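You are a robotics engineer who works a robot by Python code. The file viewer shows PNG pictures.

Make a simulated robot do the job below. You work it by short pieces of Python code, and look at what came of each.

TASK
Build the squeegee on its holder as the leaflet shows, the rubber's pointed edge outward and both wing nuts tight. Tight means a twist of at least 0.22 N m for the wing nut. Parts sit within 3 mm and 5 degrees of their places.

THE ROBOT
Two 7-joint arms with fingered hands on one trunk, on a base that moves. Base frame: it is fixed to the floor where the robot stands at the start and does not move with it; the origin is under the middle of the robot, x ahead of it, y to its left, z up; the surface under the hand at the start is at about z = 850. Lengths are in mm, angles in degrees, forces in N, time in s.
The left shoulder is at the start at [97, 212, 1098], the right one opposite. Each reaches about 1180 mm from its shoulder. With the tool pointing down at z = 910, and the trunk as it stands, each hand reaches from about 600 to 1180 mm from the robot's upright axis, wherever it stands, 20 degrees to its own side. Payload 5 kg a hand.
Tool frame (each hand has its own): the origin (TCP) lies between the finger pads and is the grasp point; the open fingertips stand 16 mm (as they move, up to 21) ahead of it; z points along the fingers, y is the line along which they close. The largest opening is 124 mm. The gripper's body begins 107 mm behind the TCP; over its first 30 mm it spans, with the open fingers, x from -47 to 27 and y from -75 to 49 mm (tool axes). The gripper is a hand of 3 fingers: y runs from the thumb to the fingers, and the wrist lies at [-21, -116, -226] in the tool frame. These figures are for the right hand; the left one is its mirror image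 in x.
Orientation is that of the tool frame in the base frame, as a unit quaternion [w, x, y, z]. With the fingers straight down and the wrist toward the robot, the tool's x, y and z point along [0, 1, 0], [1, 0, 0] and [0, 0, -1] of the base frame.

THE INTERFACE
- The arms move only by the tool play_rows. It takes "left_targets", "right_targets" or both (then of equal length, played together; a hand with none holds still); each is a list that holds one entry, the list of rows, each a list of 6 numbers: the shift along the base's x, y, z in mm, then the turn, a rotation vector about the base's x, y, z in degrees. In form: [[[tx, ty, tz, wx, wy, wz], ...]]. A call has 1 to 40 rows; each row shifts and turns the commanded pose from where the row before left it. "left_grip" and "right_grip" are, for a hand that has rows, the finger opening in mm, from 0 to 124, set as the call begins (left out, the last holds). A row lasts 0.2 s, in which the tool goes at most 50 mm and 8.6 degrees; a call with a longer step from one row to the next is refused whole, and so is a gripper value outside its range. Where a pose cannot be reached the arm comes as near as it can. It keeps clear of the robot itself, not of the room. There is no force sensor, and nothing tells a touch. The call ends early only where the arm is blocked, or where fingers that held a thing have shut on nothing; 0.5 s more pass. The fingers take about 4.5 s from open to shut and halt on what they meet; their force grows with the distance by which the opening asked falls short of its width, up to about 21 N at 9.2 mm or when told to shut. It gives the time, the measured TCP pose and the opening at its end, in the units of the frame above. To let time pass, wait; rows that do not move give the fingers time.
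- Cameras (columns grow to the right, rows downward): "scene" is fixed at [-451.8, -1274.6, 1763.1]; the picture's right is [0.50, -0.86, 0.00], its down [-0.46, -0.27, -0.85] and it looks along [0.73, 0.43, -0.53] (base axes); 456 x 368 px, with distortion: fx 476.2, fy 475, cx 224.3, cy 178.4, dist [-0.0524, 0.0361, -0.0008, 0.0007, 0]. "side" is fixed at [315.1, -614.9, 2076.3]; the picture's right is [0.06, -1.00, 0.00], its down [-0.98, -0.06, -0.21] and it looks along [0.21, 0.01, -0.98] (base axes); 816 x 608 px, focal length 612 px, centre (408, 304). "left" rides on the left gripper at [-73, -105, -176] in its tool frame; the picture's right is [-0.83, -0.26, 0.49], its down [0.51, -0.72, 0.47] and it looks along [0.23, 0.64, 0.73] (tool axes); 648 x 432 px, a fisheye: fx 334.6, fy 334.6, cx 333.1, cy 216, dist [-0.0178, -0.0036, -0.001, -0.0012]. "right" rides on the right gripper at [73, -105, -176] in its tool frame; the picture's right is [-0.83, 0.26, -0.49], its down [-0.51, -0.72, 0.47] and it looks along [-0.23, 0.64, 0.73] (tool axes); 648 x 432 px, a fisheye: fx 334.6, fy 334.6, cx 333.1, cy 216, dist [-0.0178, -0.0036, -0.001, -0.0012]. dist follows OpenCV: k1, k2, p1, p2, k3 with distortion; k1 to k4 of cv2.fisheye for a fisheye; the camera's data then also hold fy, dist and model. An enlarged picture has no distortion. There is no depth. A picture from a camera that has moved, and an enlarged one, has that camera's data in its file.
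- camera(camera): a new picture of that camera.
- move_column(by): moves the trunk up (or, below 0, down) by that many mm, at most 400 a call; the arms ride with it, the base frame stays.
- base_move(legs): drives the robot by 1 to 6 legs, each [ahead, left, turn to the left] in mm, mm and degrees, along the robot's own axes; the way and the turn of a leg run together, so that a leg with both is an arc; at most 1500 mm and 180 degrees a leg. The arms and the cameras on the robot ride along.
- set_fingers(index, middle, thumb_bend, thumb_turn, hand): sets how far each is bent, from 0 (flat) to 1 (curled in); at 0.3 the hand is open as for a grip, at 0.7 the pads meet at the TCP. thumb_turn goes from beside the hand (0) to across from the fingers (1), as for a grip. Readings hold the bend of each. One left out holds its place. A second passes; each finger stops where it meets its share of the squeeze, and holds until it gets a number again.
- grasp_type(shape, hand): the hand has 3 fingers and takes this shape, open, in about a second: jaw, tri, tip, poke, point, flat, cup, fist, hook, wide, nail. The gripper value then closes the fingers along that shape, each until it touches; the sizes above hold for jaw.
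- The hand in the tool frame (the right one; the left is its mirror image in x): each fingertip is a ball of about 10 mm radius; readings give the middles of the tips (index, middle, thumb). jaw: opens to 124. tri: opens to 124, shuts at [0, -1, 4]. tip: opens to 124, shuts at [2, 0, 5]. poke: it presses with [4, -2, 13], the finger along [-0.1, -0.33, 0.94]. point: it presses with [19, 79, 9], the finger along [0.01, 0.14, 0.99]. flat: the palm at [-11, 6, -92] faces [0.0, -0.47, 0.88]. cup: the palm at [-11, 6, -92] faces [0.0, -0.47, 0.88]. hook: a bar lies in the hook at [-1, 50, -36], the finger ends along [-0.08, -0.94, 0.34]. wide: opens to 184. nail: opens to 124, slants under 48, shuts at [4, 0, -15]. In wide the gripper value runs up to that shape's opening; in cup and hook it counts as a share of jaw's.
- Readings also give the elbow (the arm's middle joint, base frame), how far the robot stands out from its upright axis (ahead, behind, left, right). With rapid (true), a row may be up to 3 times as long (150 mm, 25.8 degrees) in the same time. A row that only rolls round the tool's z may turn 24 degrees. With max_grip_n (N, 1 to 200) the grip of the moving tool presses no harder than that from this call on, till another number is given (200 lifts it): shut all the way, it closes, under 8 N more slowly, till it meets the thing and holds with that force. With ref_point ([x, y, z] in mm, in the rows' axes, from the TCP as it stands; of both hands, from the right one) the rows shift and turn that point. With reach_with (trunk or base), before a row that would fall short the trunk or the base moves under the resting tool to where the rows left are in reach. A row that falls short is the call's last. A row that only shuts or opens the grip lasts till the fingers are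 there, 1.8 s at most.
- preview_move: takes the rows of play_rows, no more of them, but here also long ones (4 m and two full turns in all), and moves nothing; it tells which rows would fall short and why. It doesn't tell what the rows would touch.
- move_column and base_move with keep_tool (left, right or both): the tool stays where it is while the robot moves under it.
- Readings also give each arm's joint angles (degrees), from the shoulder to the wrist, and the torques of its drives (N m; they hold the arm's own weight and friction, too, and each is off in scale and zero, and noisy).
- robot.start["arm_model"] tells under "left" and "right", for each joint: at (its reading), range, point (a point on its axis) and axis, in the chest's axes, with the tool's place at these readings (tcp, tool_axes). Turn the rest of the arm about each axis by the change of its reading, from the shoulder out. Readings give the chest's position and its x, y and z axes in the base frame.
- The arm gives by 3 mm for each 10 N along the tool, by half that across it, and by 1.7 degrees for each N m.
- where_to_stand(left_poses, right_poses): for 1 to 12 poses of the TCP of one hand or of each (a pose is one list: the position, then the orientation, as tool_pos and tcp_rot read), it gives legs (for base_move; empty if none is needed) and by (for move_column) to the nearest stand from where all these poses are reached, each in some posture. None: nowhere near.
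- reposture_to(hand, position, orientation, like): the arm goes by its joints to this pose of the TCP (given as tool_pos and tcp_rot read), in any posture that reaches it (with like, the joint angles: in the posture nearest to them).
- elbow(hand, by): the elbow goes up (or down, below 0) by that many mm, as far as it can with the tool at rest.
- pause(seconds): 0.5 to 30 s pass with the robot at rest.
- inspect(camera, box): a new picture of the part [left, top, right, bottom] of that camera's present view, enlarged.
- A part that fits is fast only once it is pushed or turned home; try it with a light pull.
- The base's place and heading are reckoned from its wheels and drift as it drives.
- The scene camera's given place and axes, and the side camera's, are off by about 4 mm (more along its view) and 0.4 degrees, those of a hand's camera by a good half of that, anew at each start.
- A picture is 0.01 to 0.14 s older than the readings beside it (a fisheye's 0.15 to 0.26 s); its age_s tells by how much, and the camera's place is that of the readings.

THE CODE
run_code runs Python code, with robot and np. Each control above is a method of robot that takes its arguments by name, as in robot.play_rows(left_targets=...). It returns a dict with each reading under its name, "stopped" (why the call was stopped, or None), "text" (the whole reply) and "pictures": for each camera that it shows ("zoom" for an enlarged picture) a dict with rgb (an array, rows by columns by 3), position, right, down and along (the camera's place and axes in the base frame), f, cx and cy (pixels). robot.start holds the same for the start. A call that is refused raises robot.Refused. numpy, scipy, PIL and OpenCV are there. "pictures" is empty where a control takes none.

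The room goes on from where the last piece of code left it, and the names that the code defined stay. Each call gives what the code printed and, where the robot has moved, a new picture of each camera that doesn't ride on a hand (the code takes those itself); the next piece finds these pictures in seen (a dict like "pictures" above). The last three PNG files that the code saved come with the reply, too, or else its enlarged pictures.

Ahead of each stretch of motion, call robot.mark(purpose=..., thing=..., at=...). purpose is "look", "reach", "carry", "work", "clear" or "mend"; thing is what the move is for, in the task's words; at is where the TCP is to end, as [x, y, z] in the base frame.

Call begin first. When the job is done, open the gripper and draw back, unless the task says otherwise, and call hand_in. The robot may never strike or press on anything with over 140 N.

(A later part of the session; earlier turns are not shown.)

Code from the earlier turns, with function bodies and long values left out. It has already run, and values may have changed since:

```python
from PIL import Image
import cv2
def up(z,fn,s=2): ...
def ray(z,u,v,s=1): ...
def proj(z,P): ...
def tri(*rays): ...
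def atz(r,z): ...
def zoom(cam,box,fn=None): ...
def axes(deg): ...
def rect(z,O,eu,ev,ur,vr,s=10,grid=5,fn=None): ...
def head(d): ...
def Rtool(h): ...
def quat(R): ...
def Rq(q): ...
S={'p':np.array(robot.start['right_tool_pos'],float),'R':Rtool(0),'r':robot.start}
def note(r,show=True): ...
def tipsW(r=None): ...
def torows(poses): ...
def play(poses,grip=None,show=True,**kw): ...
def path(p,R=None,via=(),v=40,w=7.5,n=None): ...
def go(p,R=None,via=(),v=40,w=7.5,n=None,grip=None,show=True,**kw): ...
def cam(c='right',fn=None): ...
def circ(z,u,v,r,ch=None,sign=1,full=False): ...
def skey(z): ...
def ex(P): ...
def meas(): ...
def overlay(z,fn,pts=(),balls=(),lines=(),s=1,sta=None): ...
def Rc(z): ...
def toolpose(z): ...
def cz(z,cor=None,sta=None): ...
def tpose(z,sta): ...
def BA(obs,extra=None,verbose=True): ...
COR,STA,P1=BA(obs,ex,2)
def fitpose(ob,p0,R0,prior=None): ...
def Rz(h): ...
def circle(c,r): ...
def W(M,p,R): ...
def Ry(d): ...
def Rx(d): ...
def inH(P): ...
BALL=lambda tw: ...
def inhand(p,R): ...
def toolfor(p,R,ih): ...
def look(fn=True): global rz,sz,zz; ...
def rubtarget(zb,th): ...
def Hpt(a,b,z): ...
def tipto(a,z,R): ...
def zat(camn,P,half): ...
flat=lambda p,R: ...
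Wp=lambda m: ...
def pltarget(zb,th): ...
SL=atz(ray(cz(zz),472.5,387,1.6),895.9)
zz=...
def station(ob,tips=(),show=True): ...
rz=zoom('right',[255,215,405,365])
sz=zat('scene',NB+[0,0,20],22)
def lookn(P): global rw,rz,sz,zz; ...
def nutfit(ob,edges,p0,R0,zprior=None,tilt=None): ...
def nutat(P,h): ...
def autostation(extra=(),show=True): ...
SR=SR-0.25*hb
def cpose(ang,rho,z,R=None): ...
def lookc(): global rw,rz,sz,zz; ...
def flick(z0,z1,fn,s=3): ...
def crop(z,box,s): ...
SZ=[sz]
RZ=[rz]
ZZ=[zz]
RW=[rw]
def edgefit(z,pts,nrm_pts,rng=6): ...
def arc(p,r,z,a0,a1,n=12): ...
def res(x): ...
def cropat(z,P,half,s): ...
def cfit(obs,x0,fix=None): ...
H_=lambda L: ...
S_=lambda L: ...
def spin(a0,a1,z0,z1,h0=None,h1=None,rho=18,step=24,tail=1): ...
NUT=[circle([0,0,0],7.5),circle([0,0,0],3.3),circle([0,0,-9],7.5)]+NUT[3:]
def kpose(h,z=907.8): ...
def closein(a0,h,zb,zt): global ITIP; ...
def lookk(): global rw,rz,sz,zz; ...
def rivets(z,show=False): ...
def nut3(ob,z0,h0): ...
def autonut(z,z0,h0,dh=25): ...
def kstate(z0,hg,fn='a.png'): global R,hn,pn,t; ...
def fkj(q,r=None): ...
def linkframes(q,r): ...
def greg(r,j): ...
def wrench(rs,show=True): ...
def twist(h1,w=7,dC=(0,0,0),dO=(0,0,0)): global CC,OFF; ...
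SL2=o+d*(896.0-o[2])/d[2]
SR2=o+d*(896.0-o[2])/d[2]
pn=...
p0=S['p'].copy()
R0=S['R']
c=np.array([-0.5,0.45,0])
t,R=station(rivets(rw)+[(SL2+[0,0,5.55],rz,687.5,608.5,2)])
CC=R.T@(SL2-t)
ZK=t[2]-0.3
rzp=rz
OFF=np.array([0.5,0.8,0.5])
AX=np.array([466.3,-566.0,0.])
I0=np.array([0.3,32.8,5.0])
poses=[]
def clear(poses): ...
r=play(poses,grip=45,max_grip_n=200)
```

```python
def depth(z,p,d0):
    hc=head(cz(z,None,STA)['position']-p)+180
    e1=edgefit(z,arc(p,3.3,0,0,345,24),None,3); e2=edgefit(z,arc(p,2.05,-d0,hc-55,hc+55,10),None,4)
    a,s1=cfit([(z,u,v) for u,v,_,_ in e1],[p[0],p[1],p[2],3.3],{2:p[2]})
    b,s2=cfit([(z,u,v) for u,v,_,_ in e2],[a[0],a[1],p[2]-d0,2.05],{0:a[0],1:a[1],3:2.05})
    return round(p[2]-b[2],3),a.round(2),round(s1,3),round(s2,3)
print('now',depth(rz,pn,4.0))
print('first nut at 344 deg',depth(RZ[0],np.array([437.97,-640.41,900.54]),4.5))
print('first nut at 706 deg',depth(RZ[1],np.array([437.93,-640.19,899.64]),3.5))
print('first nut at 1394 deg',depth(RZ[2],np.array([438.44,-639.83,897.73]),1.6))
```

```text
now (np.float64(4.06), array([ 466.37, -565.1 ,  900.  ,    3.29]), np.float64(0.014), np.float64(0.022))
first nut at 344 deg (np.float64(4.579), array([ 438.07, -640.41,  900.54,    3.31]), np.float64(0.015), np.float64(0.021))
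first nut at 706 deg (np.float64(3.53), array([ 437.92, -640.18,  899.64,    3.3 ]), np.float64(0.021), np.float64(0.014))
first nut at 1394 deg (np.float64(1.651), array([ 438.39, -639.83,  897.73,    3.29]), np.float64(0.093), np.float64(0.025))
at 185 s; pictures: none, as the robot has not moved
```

```python
OFF=np.array([0.5,0.7,-0.3]); AX=np.array([466.2,-565.8,0.])
poses=spin(-660,-1584,905.5,903.2,h1=20,step=25.5); clear(poses)
robot.mark(purpose='work',thing='wing nut on the left stud',at=[float(x) for x in poses[-1][0]])
r=play(poses); wrench([r])
lookc(); SZ.append(sz);RZ.append(rz);ZZ.append(zz);RW.append(rw)
kstate(897.5,0); up(sz,'b.png',3); up(rw,'c.png',2)
```

```text
39 thumb to own nut 48.9 to other nut 43.7
t 193.7 stop None pos [ 422.1 -589.5  906.3] d [ 1.68 -0.92 -2.2 ] head 19.79 dR [ 0.12 -0.23 -0.21] gap 43.3
  tips [[1.0, 30.0, 5.0], [-13.6, -4.3, -56.3], [0.2, -34.0, 3.9]] bend [0.56, 0.93, 0.56, 1.0]
  q [-21.7, 53.9, 61.1, 123.0, 85.9, -69.3, -20.1] tau [-1.55, 20.49, 17.25, 5.43, 1.43, 0.43, 0.47] chest [62.0, -0.1, 1212.9] elbow [-112.9, -615.5, 1029.5]
res [-0.72 -0.3  -0.94  1.84  0.94 -0.78  0.21] sd [0. 0. 0. 0. 0. 0. 0.] 
F world [-3.6  3.5  1. ] tool [ 4.5 -2.2 -1. ] cw torque 0.035 +- 0.090
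riv ['rivFL', 'rivBL'] true-cmd [ 1.5   0.92 -3.14] hand 19.90 (cmd 20.00) nut [ 464.57 -567.62  897.5 ] wing -12.6 lead 32.5 q 17 nut in tool [ 4.31 46.91  7.99]
  tips in nut [[-12.5, -11.9, 2.9], [-66.0, -47.0, 3.9]]
at 195 s; pictures: scene, side, a.png, b.png, c.png
```

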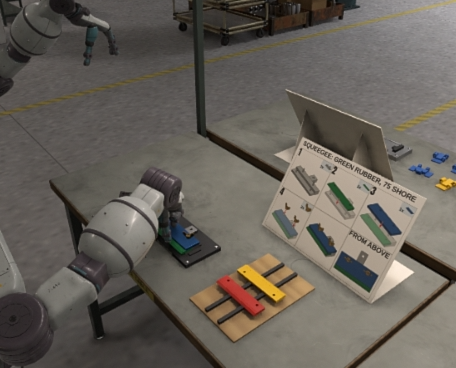

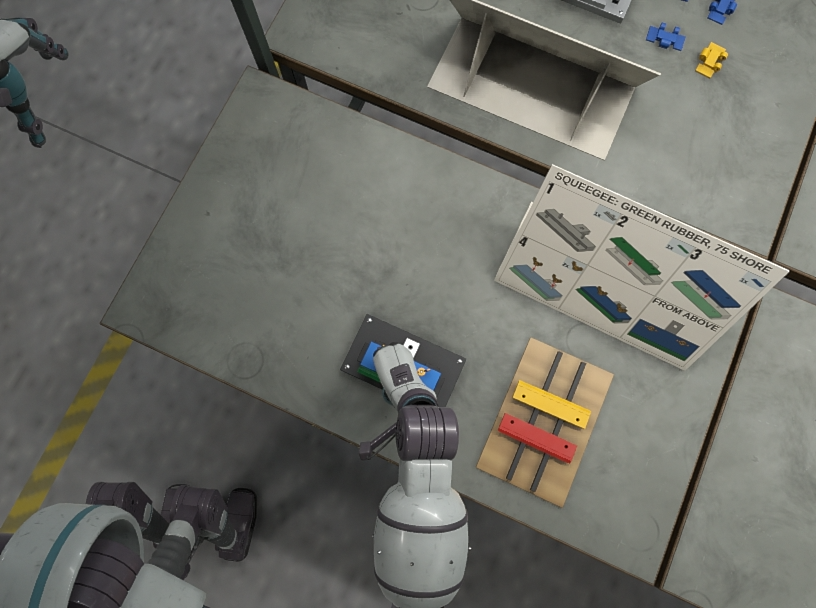

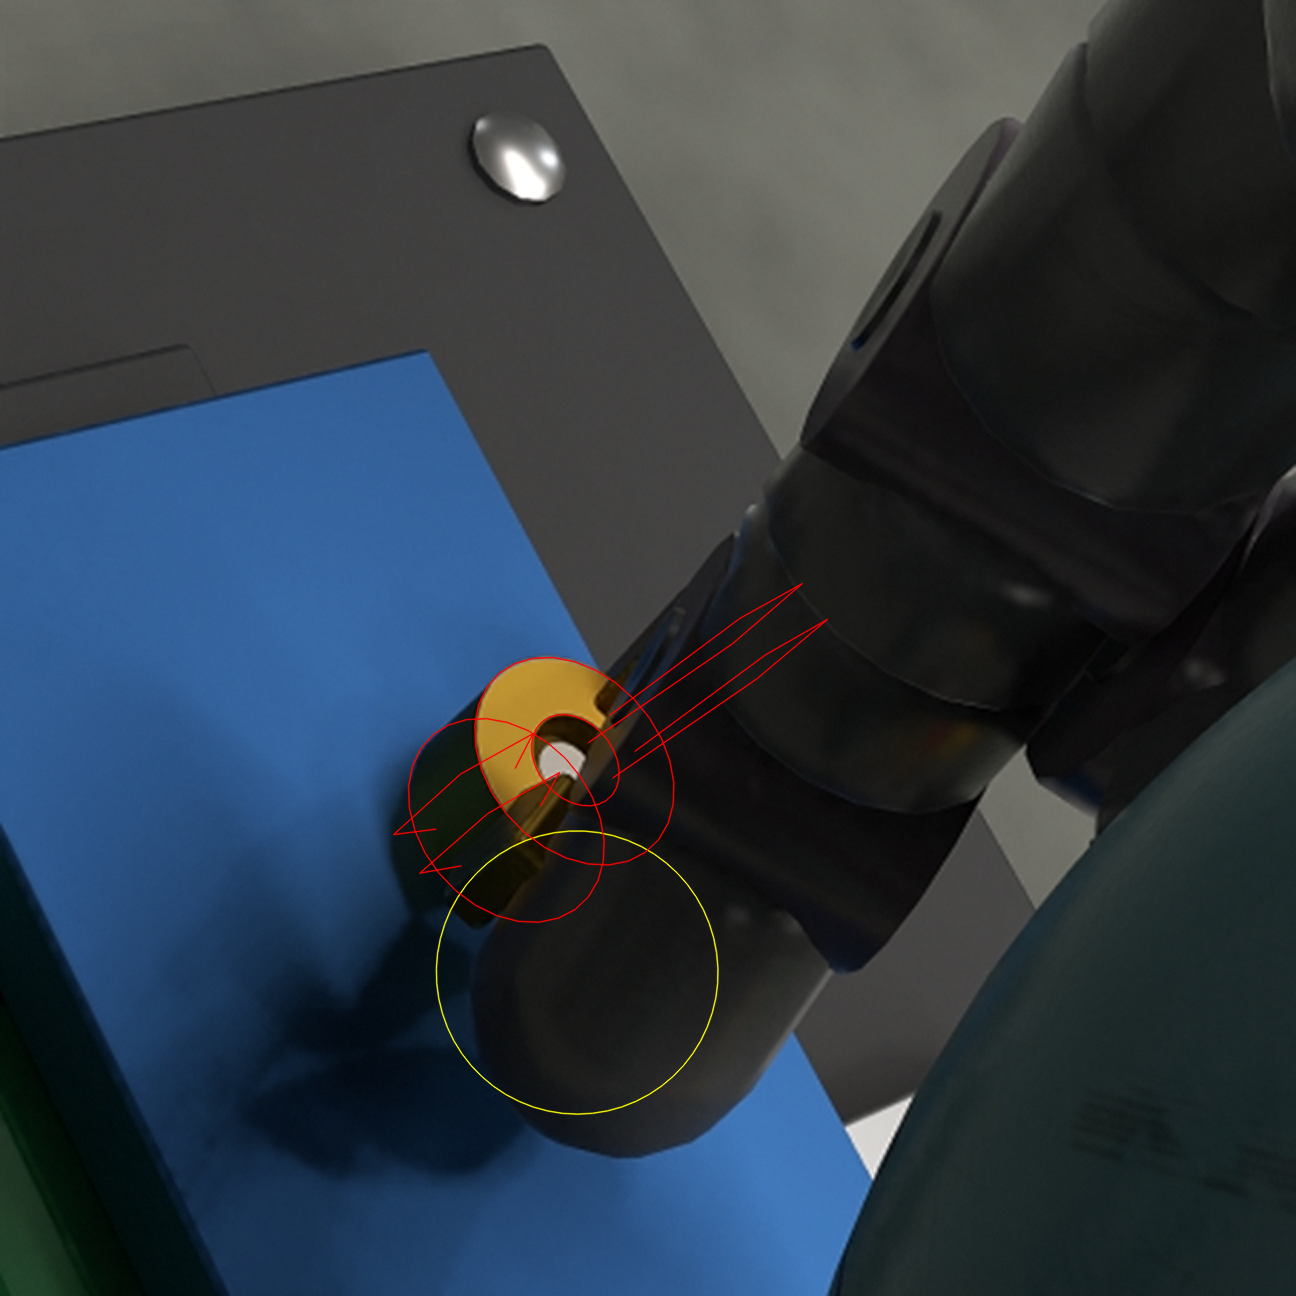

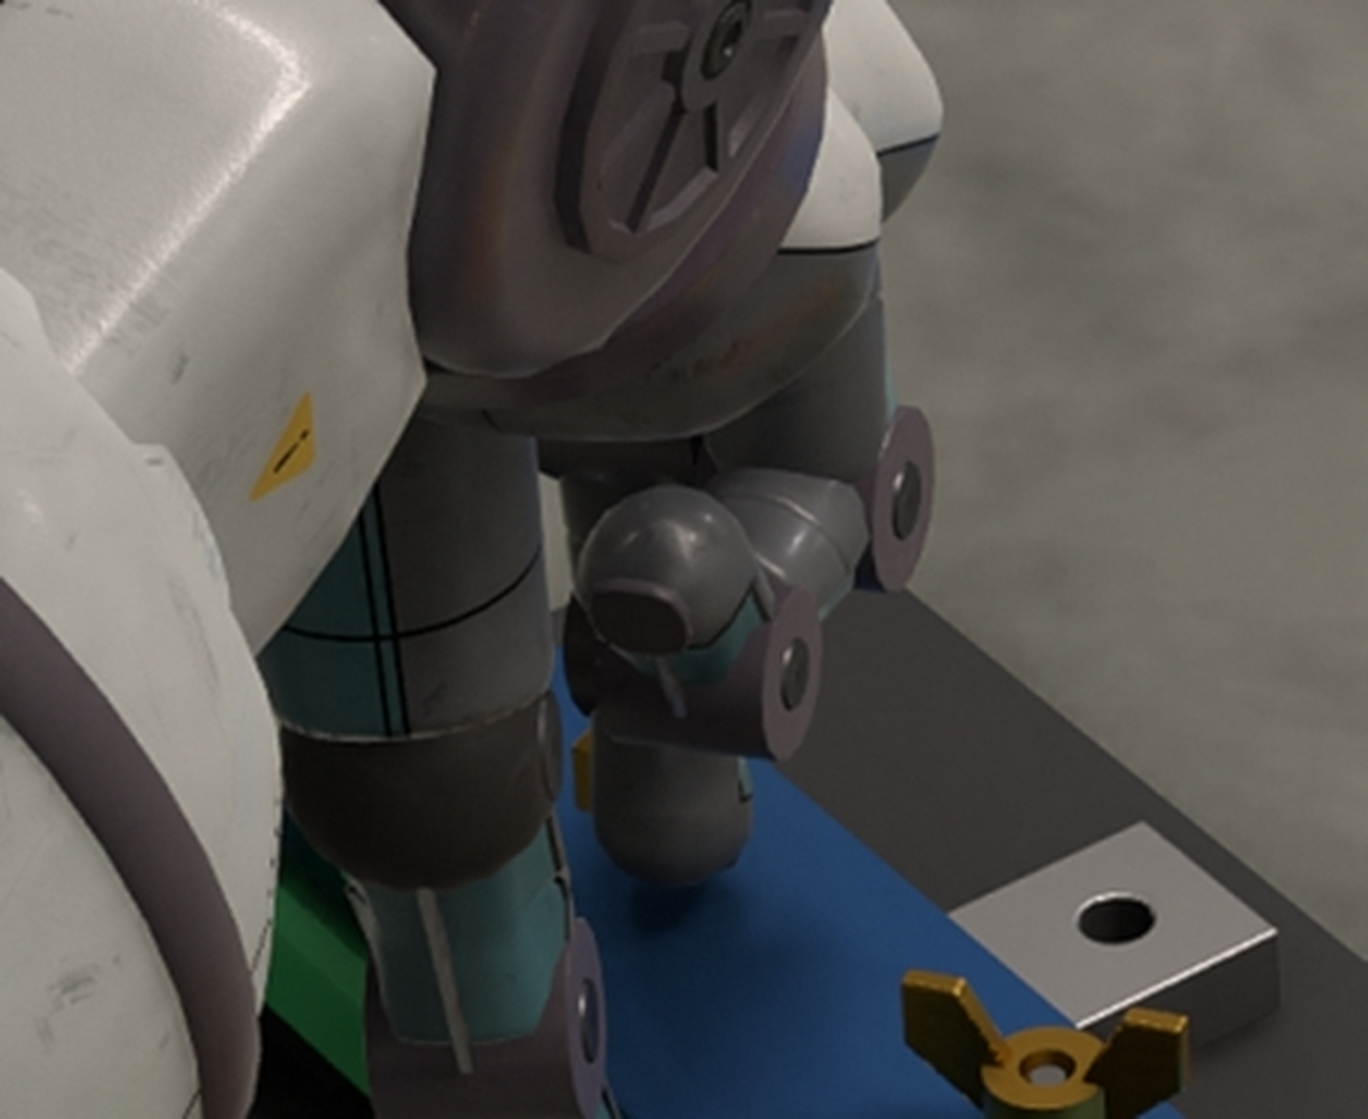

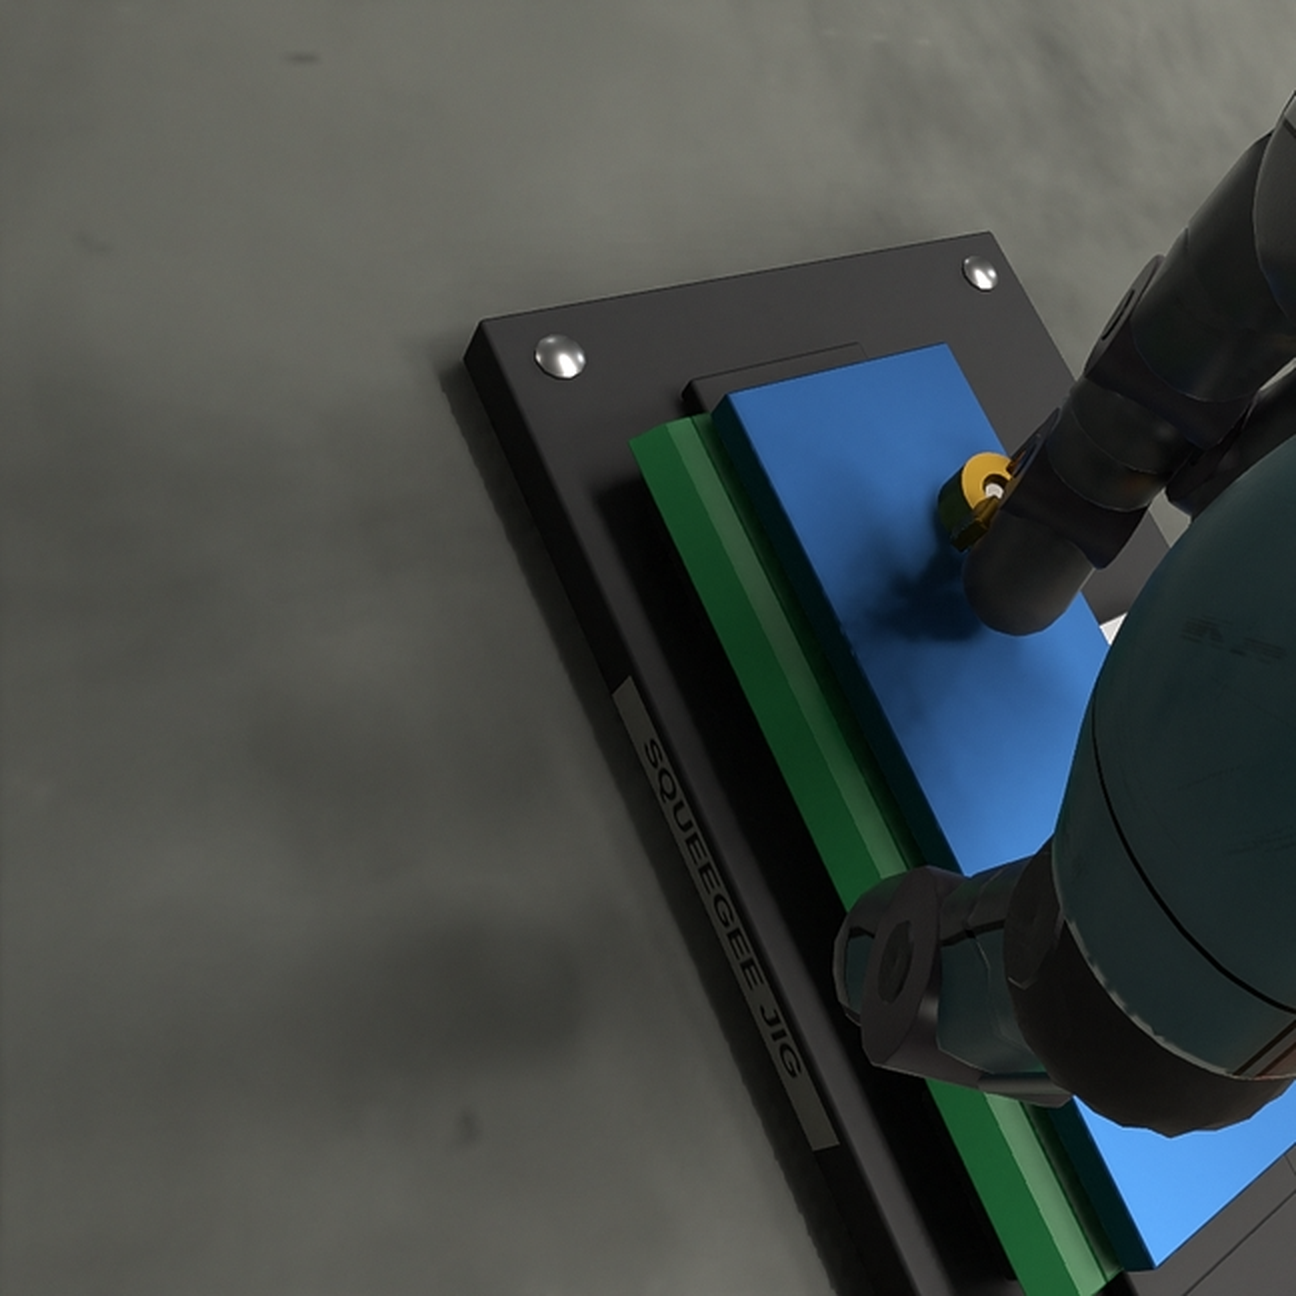

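```python
lookc()
t,R=station(rivets(rw,True))
up(rz,'a.png',2); 
print(skey(rz)==skey(rw))
Image.fromarray(cv2.convertScaleAbs(cropat(rz,np.array([466,-566,897.5]),100,6),alpha=2.2)).save('b.png')
up(zat('side',SL+[-15,-30,0],60),'c.png',2)
```

```text
rivFL (np.float64(11.863206137971657), np.float64(0.75), np.float64(-3.0)) [562.57 354.84]
rivBL (np.float64(15.598154296996256), np.float64(3.25), np.float64(-2.0)) [985.74 272.72]
station [ 1.04  1.09 -0.33  0.    0.    0.05] res [ 0.2   0.09 -0.22 -0.15] 
 true-cmd [ 1.21  0.88 -3.11] [ 0.13 -0.12 -0.09]
False
[np.int64(184), np.int64(262), np.int64(384), np.int64(462)]
at 200 s; pictures: a.png, b.png, c.png
```

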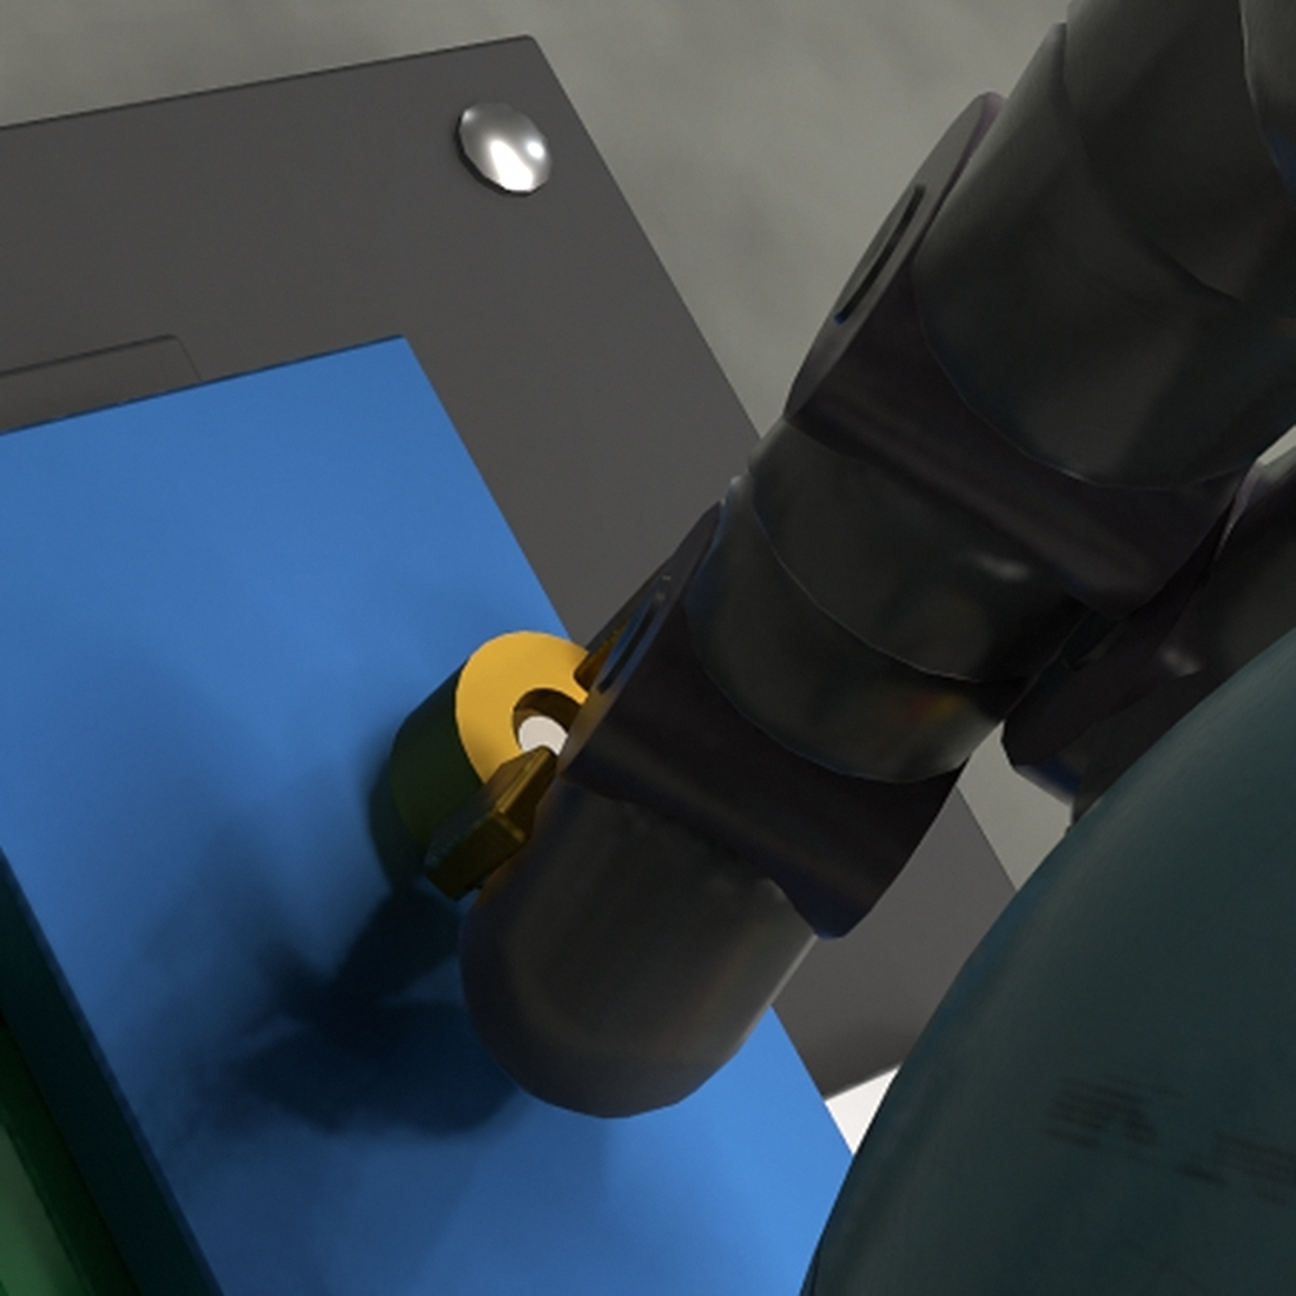

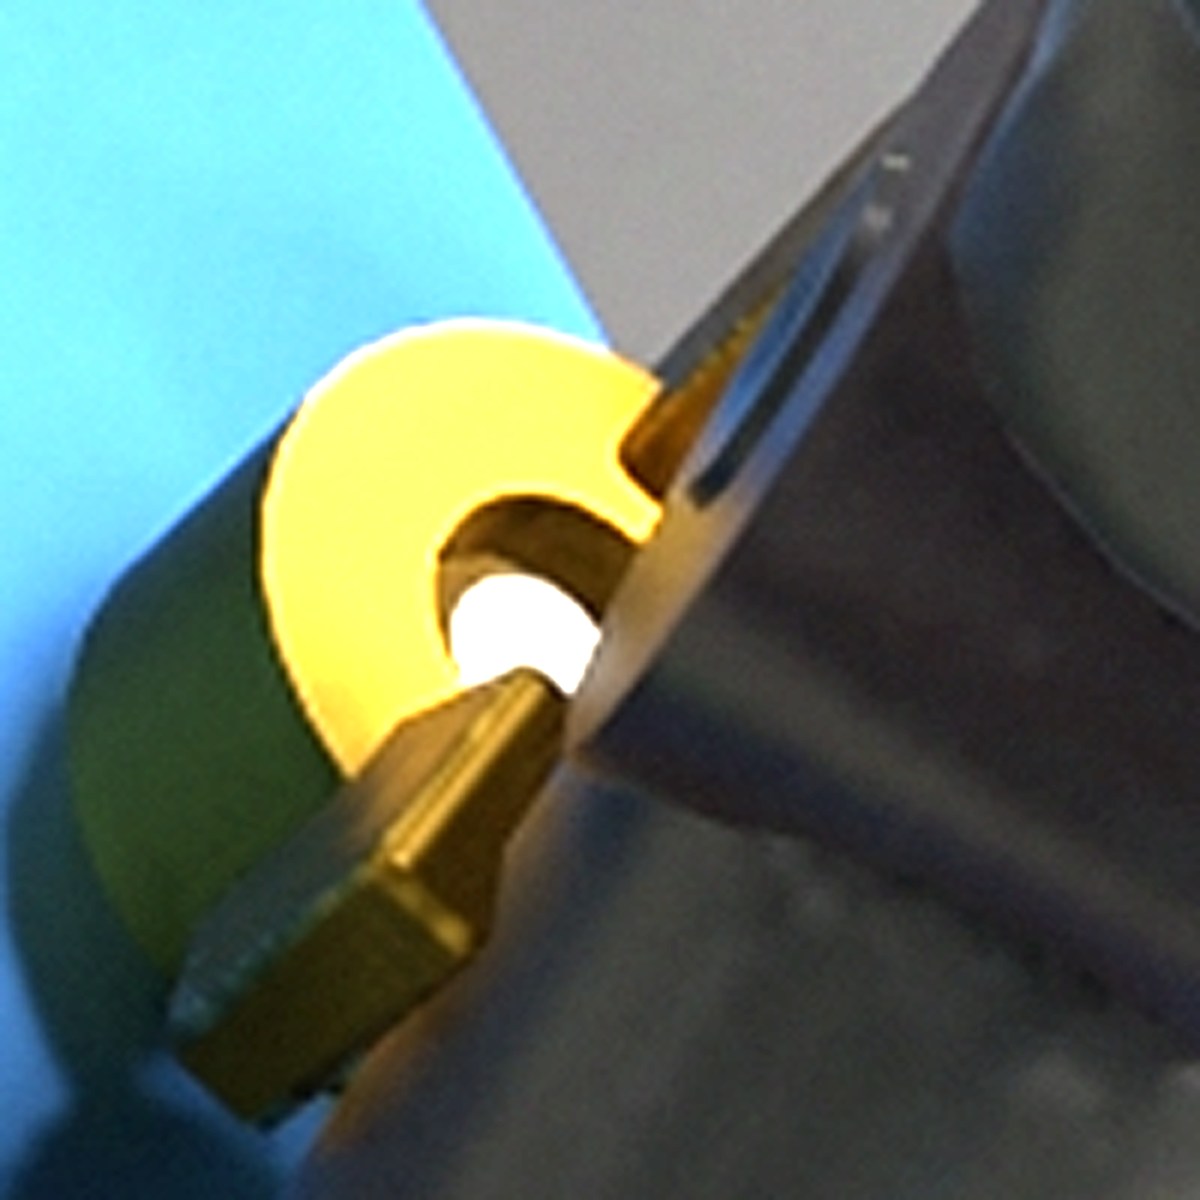

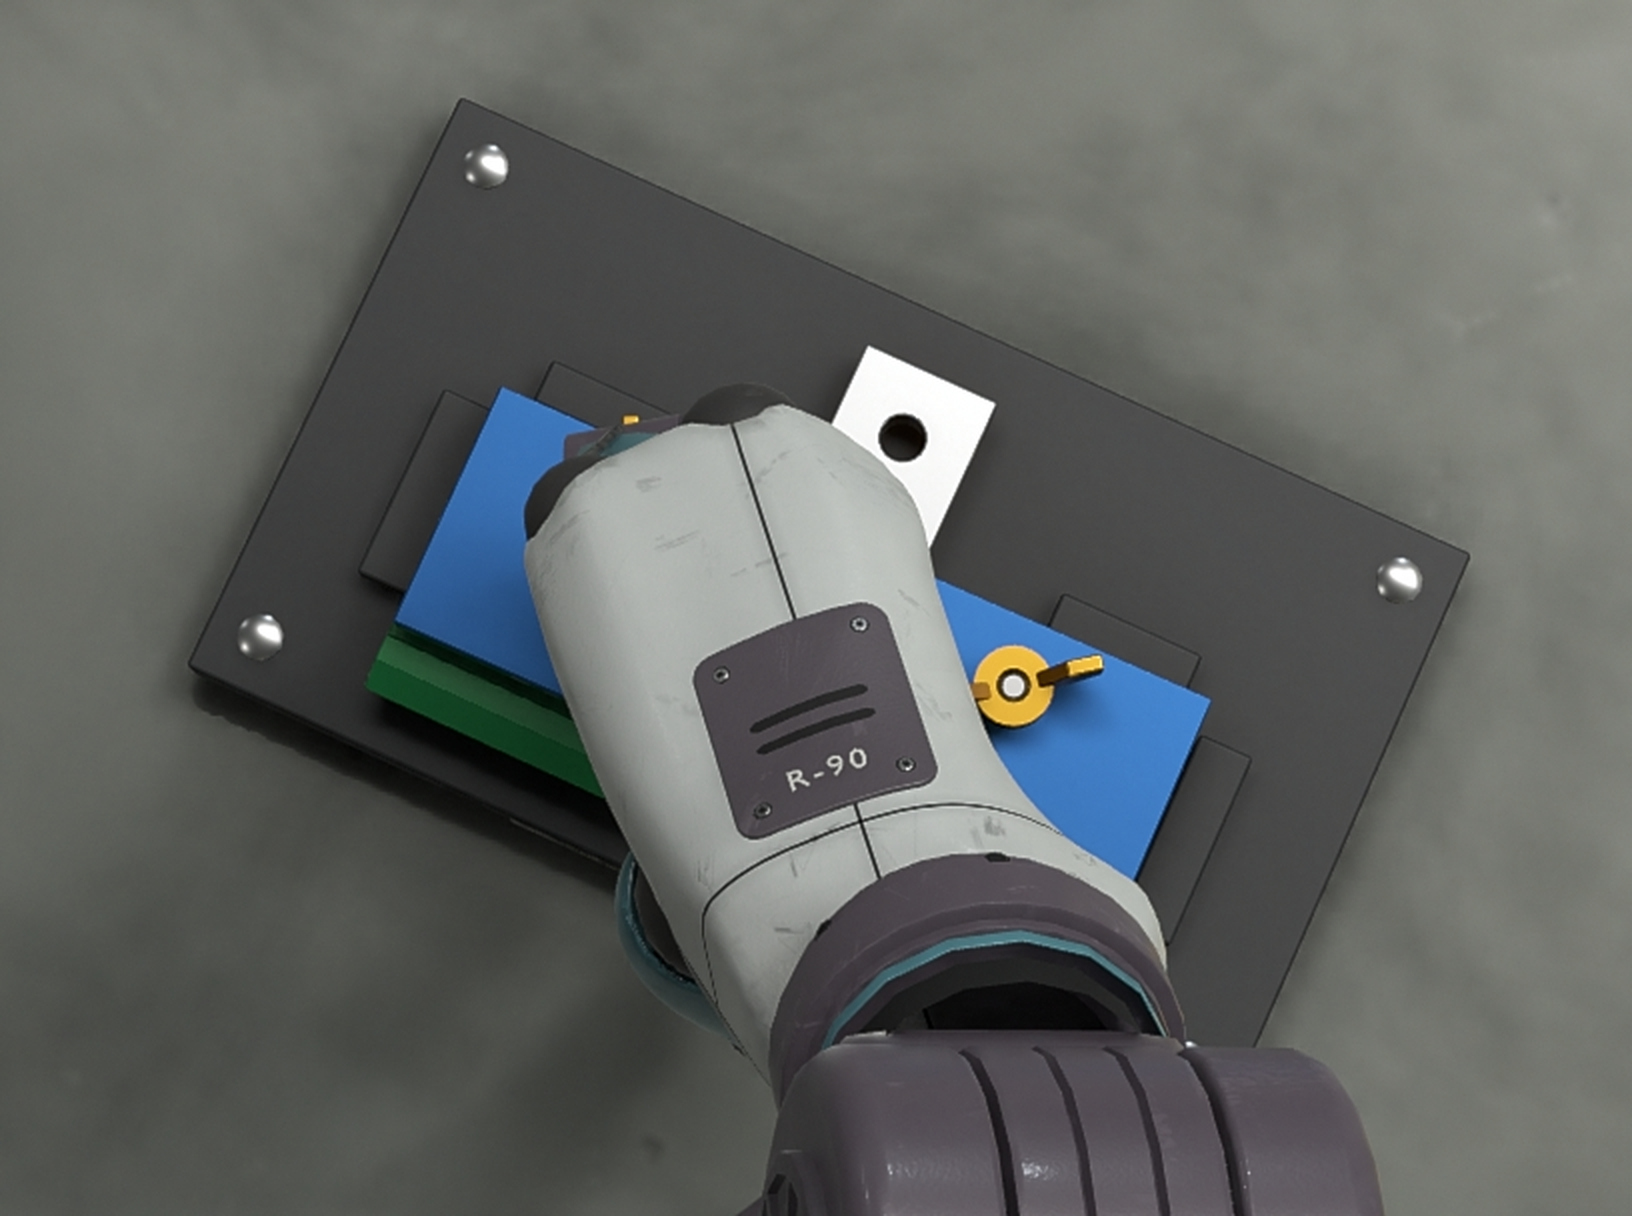

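```python
OFF=np.array([0.3,0.8,-1.2]); AX=np.array([465.9,-565.9,0.]); CC=np.array([0.8,-0.4,0.])
p0=S['p'].copy(); R0=S['R']; pe,Re=kpose(40,907.6); xb=-R0[:,0]
def mix(s,z,h,side=0): 
    p=p0+(pe-p0)*s+xb*side; p[2]=z; return (p,Rtool(h))
poses=[mix(0,p0[2]+3,20.5,2.5),mix(.03,p0[2]+11,22.5,3),mix(.17,925,26,2),mix(.45,927.5,31,1),mix(.76,926.5,36),mix(.95,921.5,39),mix(1,914,40),(pe,Re),(pe,Re)]
robot.mark(purpose='reach',thing='wing nut on the left stud',at=[float(x) for x in pe])
r=play(poses,grip=19.5); wrench([r])
lookk(); kstate(897.5,4); up(sz,'b.png',3); up(rw,'c.png',2)
```

```text
t 202.3 stop None pos [ 467.5 -564.9  906.4] d [ 1.08  2.16 -2.4 ] head 39.79 dR [ 0.    0.   -0.21] gap 18.3
  tips [[2.2, 23.5, 5.8], [-12.5, -3.9, -56.9], [-0.1, -20.6, 4.4]] bend [0.6, 0.93, 0.64, 1.0]
  q [-19.1, 64.0, 54.9, 116.1, 97.9, -69.6, -37.5] tau [4.25, 21.7, 19.55, 3.29, 0.97, 0.92, 0.18] chest [62.7, 1.8, 1210.9] elbow [-46.6, -651.0, 1065.6]
res [-0.2  -1.29  0.31  0.35  0.2  -0.06 -0.08] sd [0. 0. 0. 0. 0. 0. 0.] 
F world [-0.2  0.5 -0. ] tool [0.5 0.2 0. ] cw torque -0.118 +- 0.089
riv ['rivFL'] true-cmd [ 0.3  0.8 -1.2] hand 40.00 (cmd 40.00) nut [ 466.13 -566.54  897.5 ] wing 5.9 lead 34.1 q 45 nut in tool [ 0.17 -0.64 10.1 ]
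  tips in nut [[18.8, 15.2, 4.3], [-16.4, -11.4, 5.7]]
at 203 s; pictures: scene, side, a.png, b.png, c.png
```

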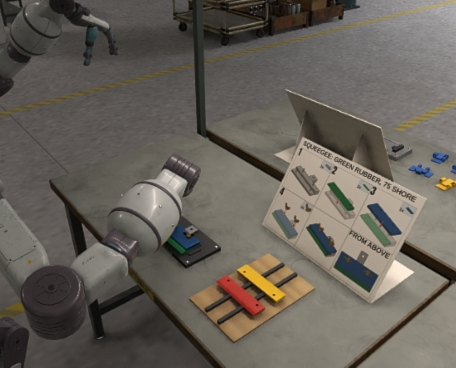

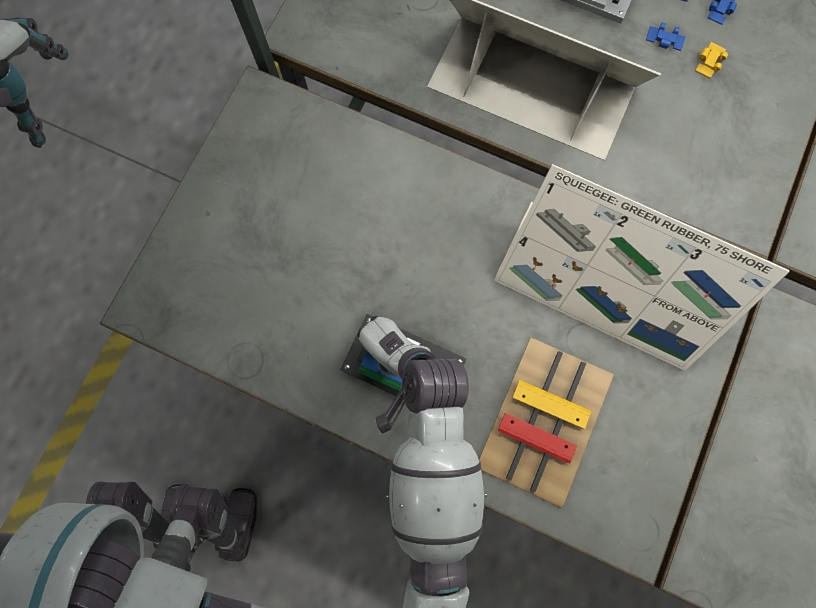

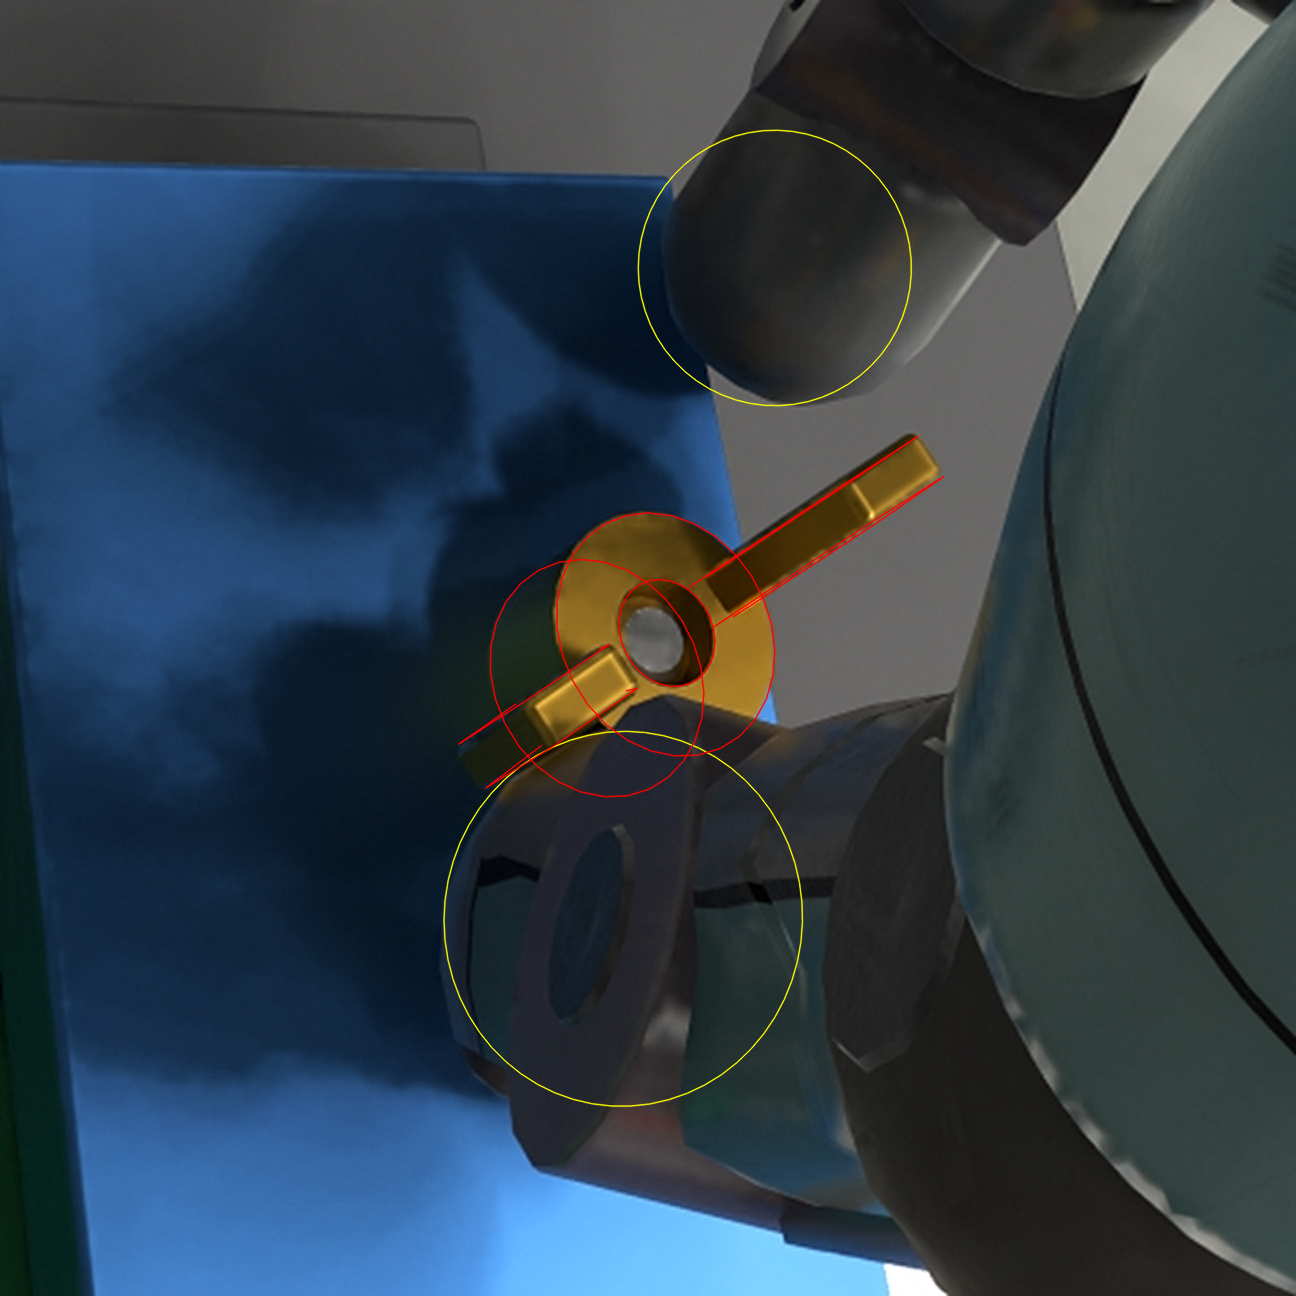

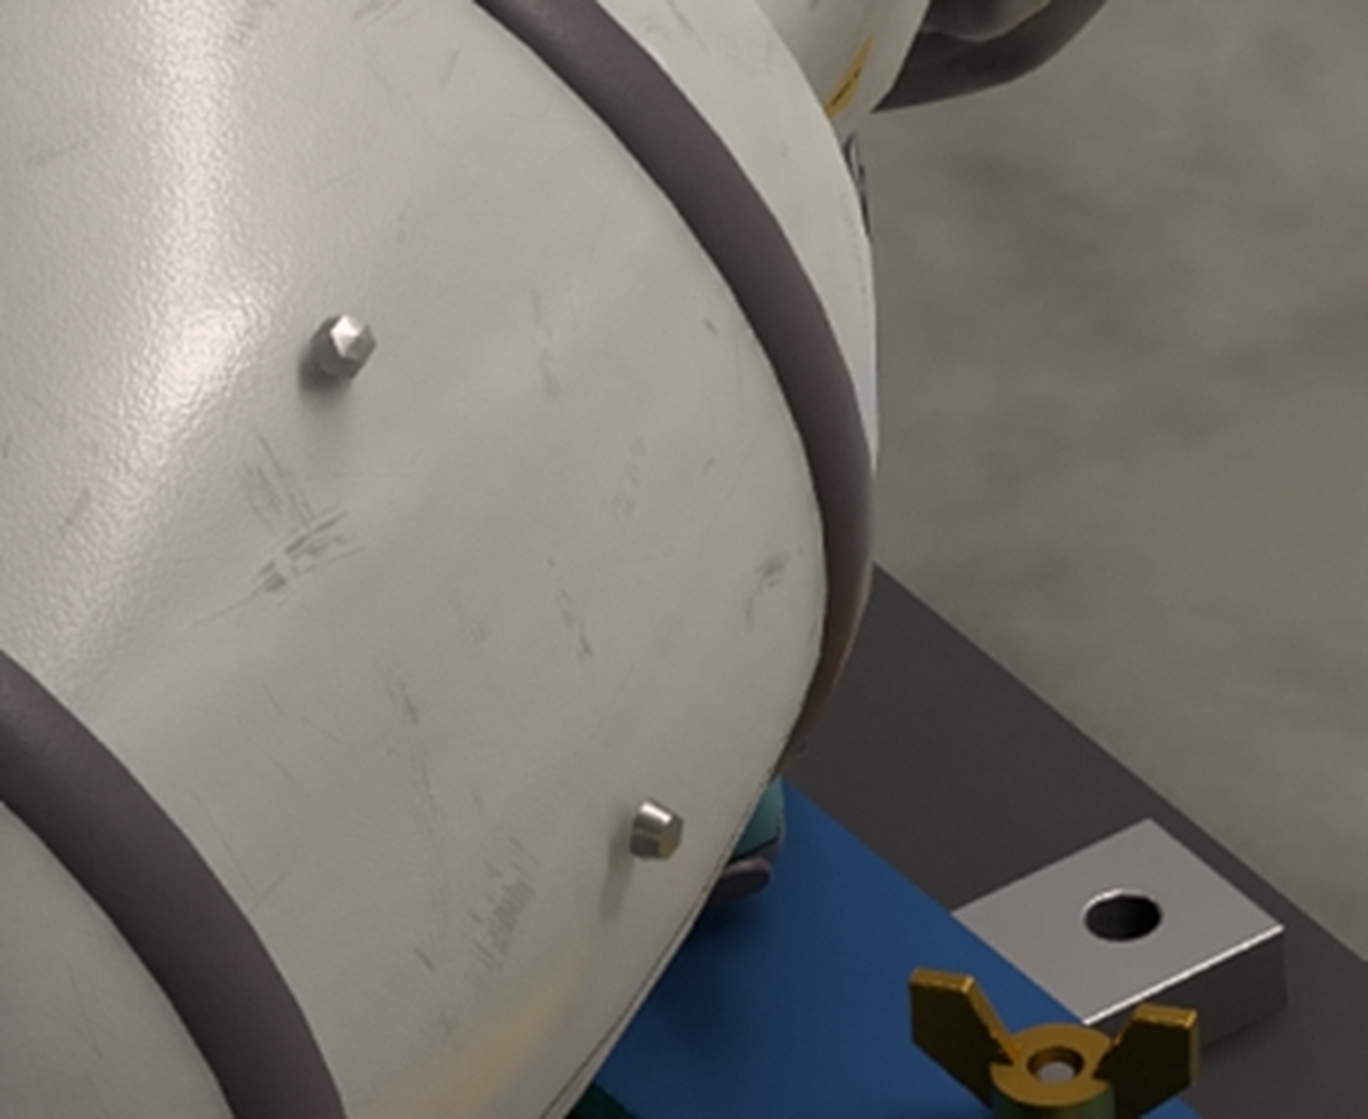

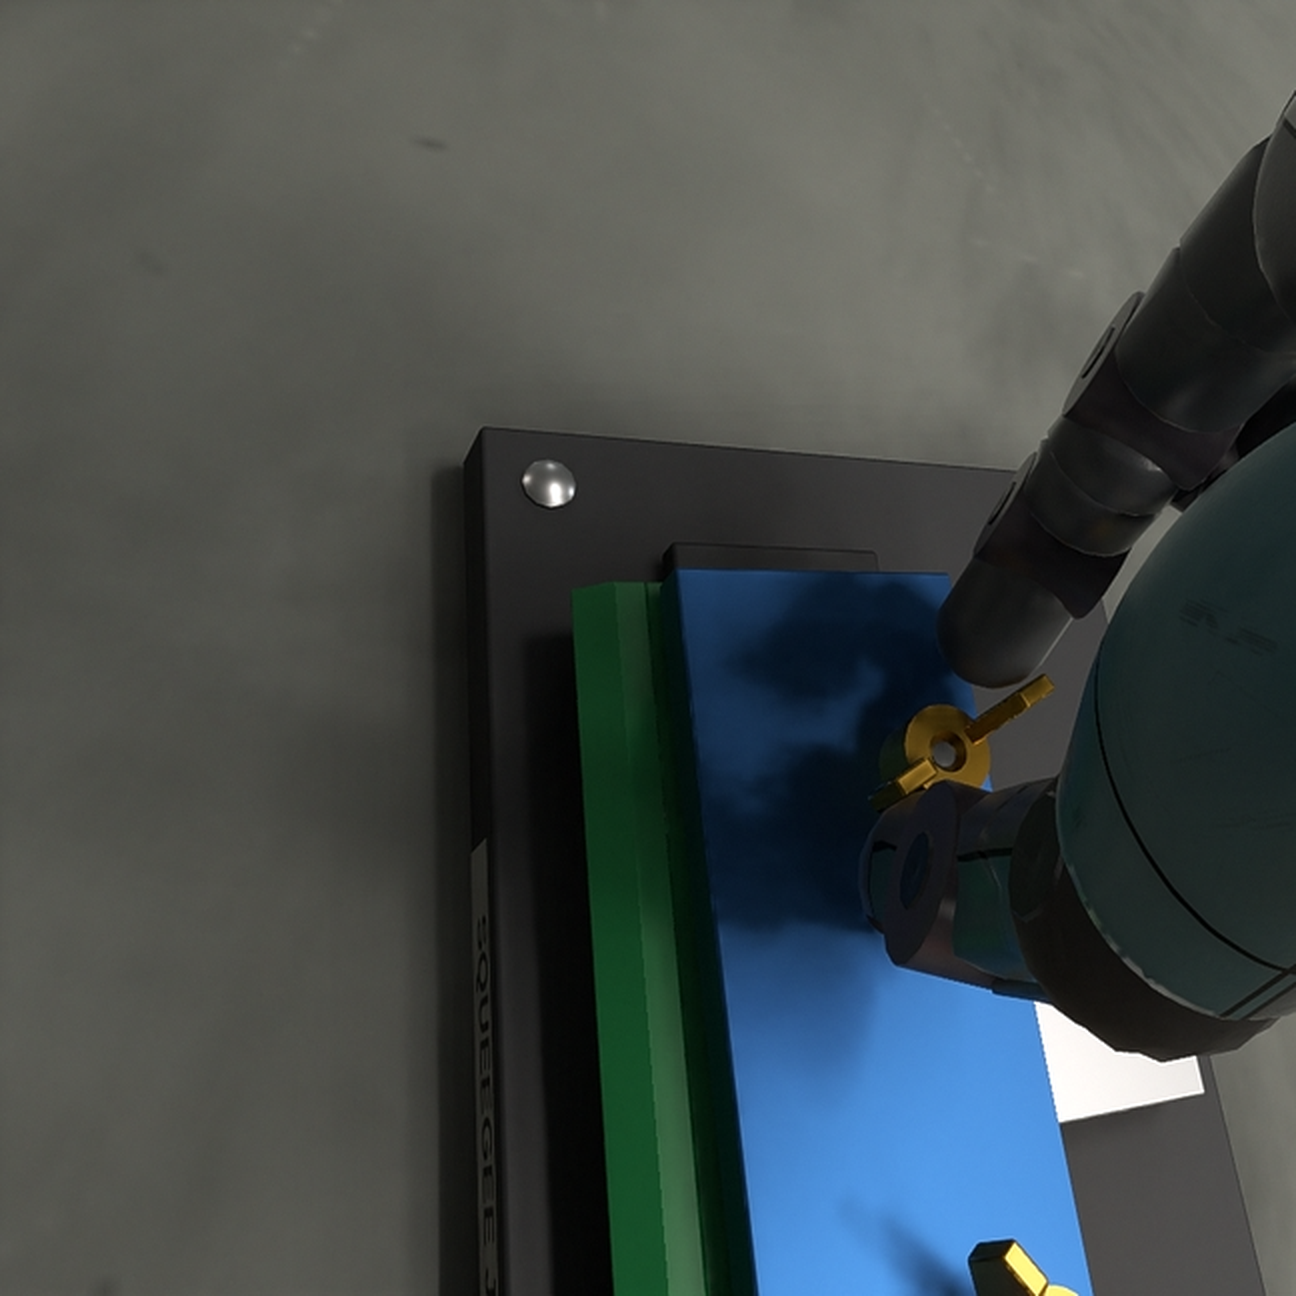

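```python
lookk()
def holderpose():
    z=zat('side',SR,40); c=cz(z)
    u=circ(z,*proj(c,SR2)[0],7.5,2,-1); o,d=ray(c,u[0],u[1],1); a=o+d*(896.0-o[2])/d[2]
    return a,z
a,z_=holderpose(); print(a-SR2)
AXc=SL2+(a-SR2)
e=edgefit(rz,circle([0,0,0],1),None,1) if False else None
ob=rivets(rw,True)+[(AXc+[0,0,1.5],rz,666,633,2)]
t,R=station(ob); pn,hn,q=autonut(rz,897.5,6); print(pn,hn,R.T@(pn-t)); print(depth(rz,pn,1.5))
overlay(rz,'a.png',lines=W(NUT,pn,Rz(hn)),s=2,sta=STA); overlay(rw,'b.png',lines=W(NUT,a+[0,0,1.3],Rz(-77)),s=2,sta=STA); up(z_,'c.png',1)
```

```text
[ 0.47 -0.31  0.  ]
rivFL (np.float64(13.45021253731475), np.float64(0.75), np.float64(-1.0)) [550.99 481.27]
rivBL (np.float64(0.5907319998273171), np.float64(8.0), np.float64(-5.0)) [1060.82  505.18]
station [-1.27  0.29  2.3   0.02  0.03  0.04] res [-0.39 -0.16  0.39  0.1 ] 
 true-cmd [-0.19 -0.13 -0.21] [-0.05  0.17 -0.3 ]
[ 466.9  -566.56  897.5 ] 6.3895253786871065 [ 0.04  0.95 11.09]
(np.float64(1.536), array([ 466.75, -566.55,  897.5 ,    3.34]), np.float64(0.156), np.float64(0.019))
at 207 s; pictures: a.png, b.png, c.png
```

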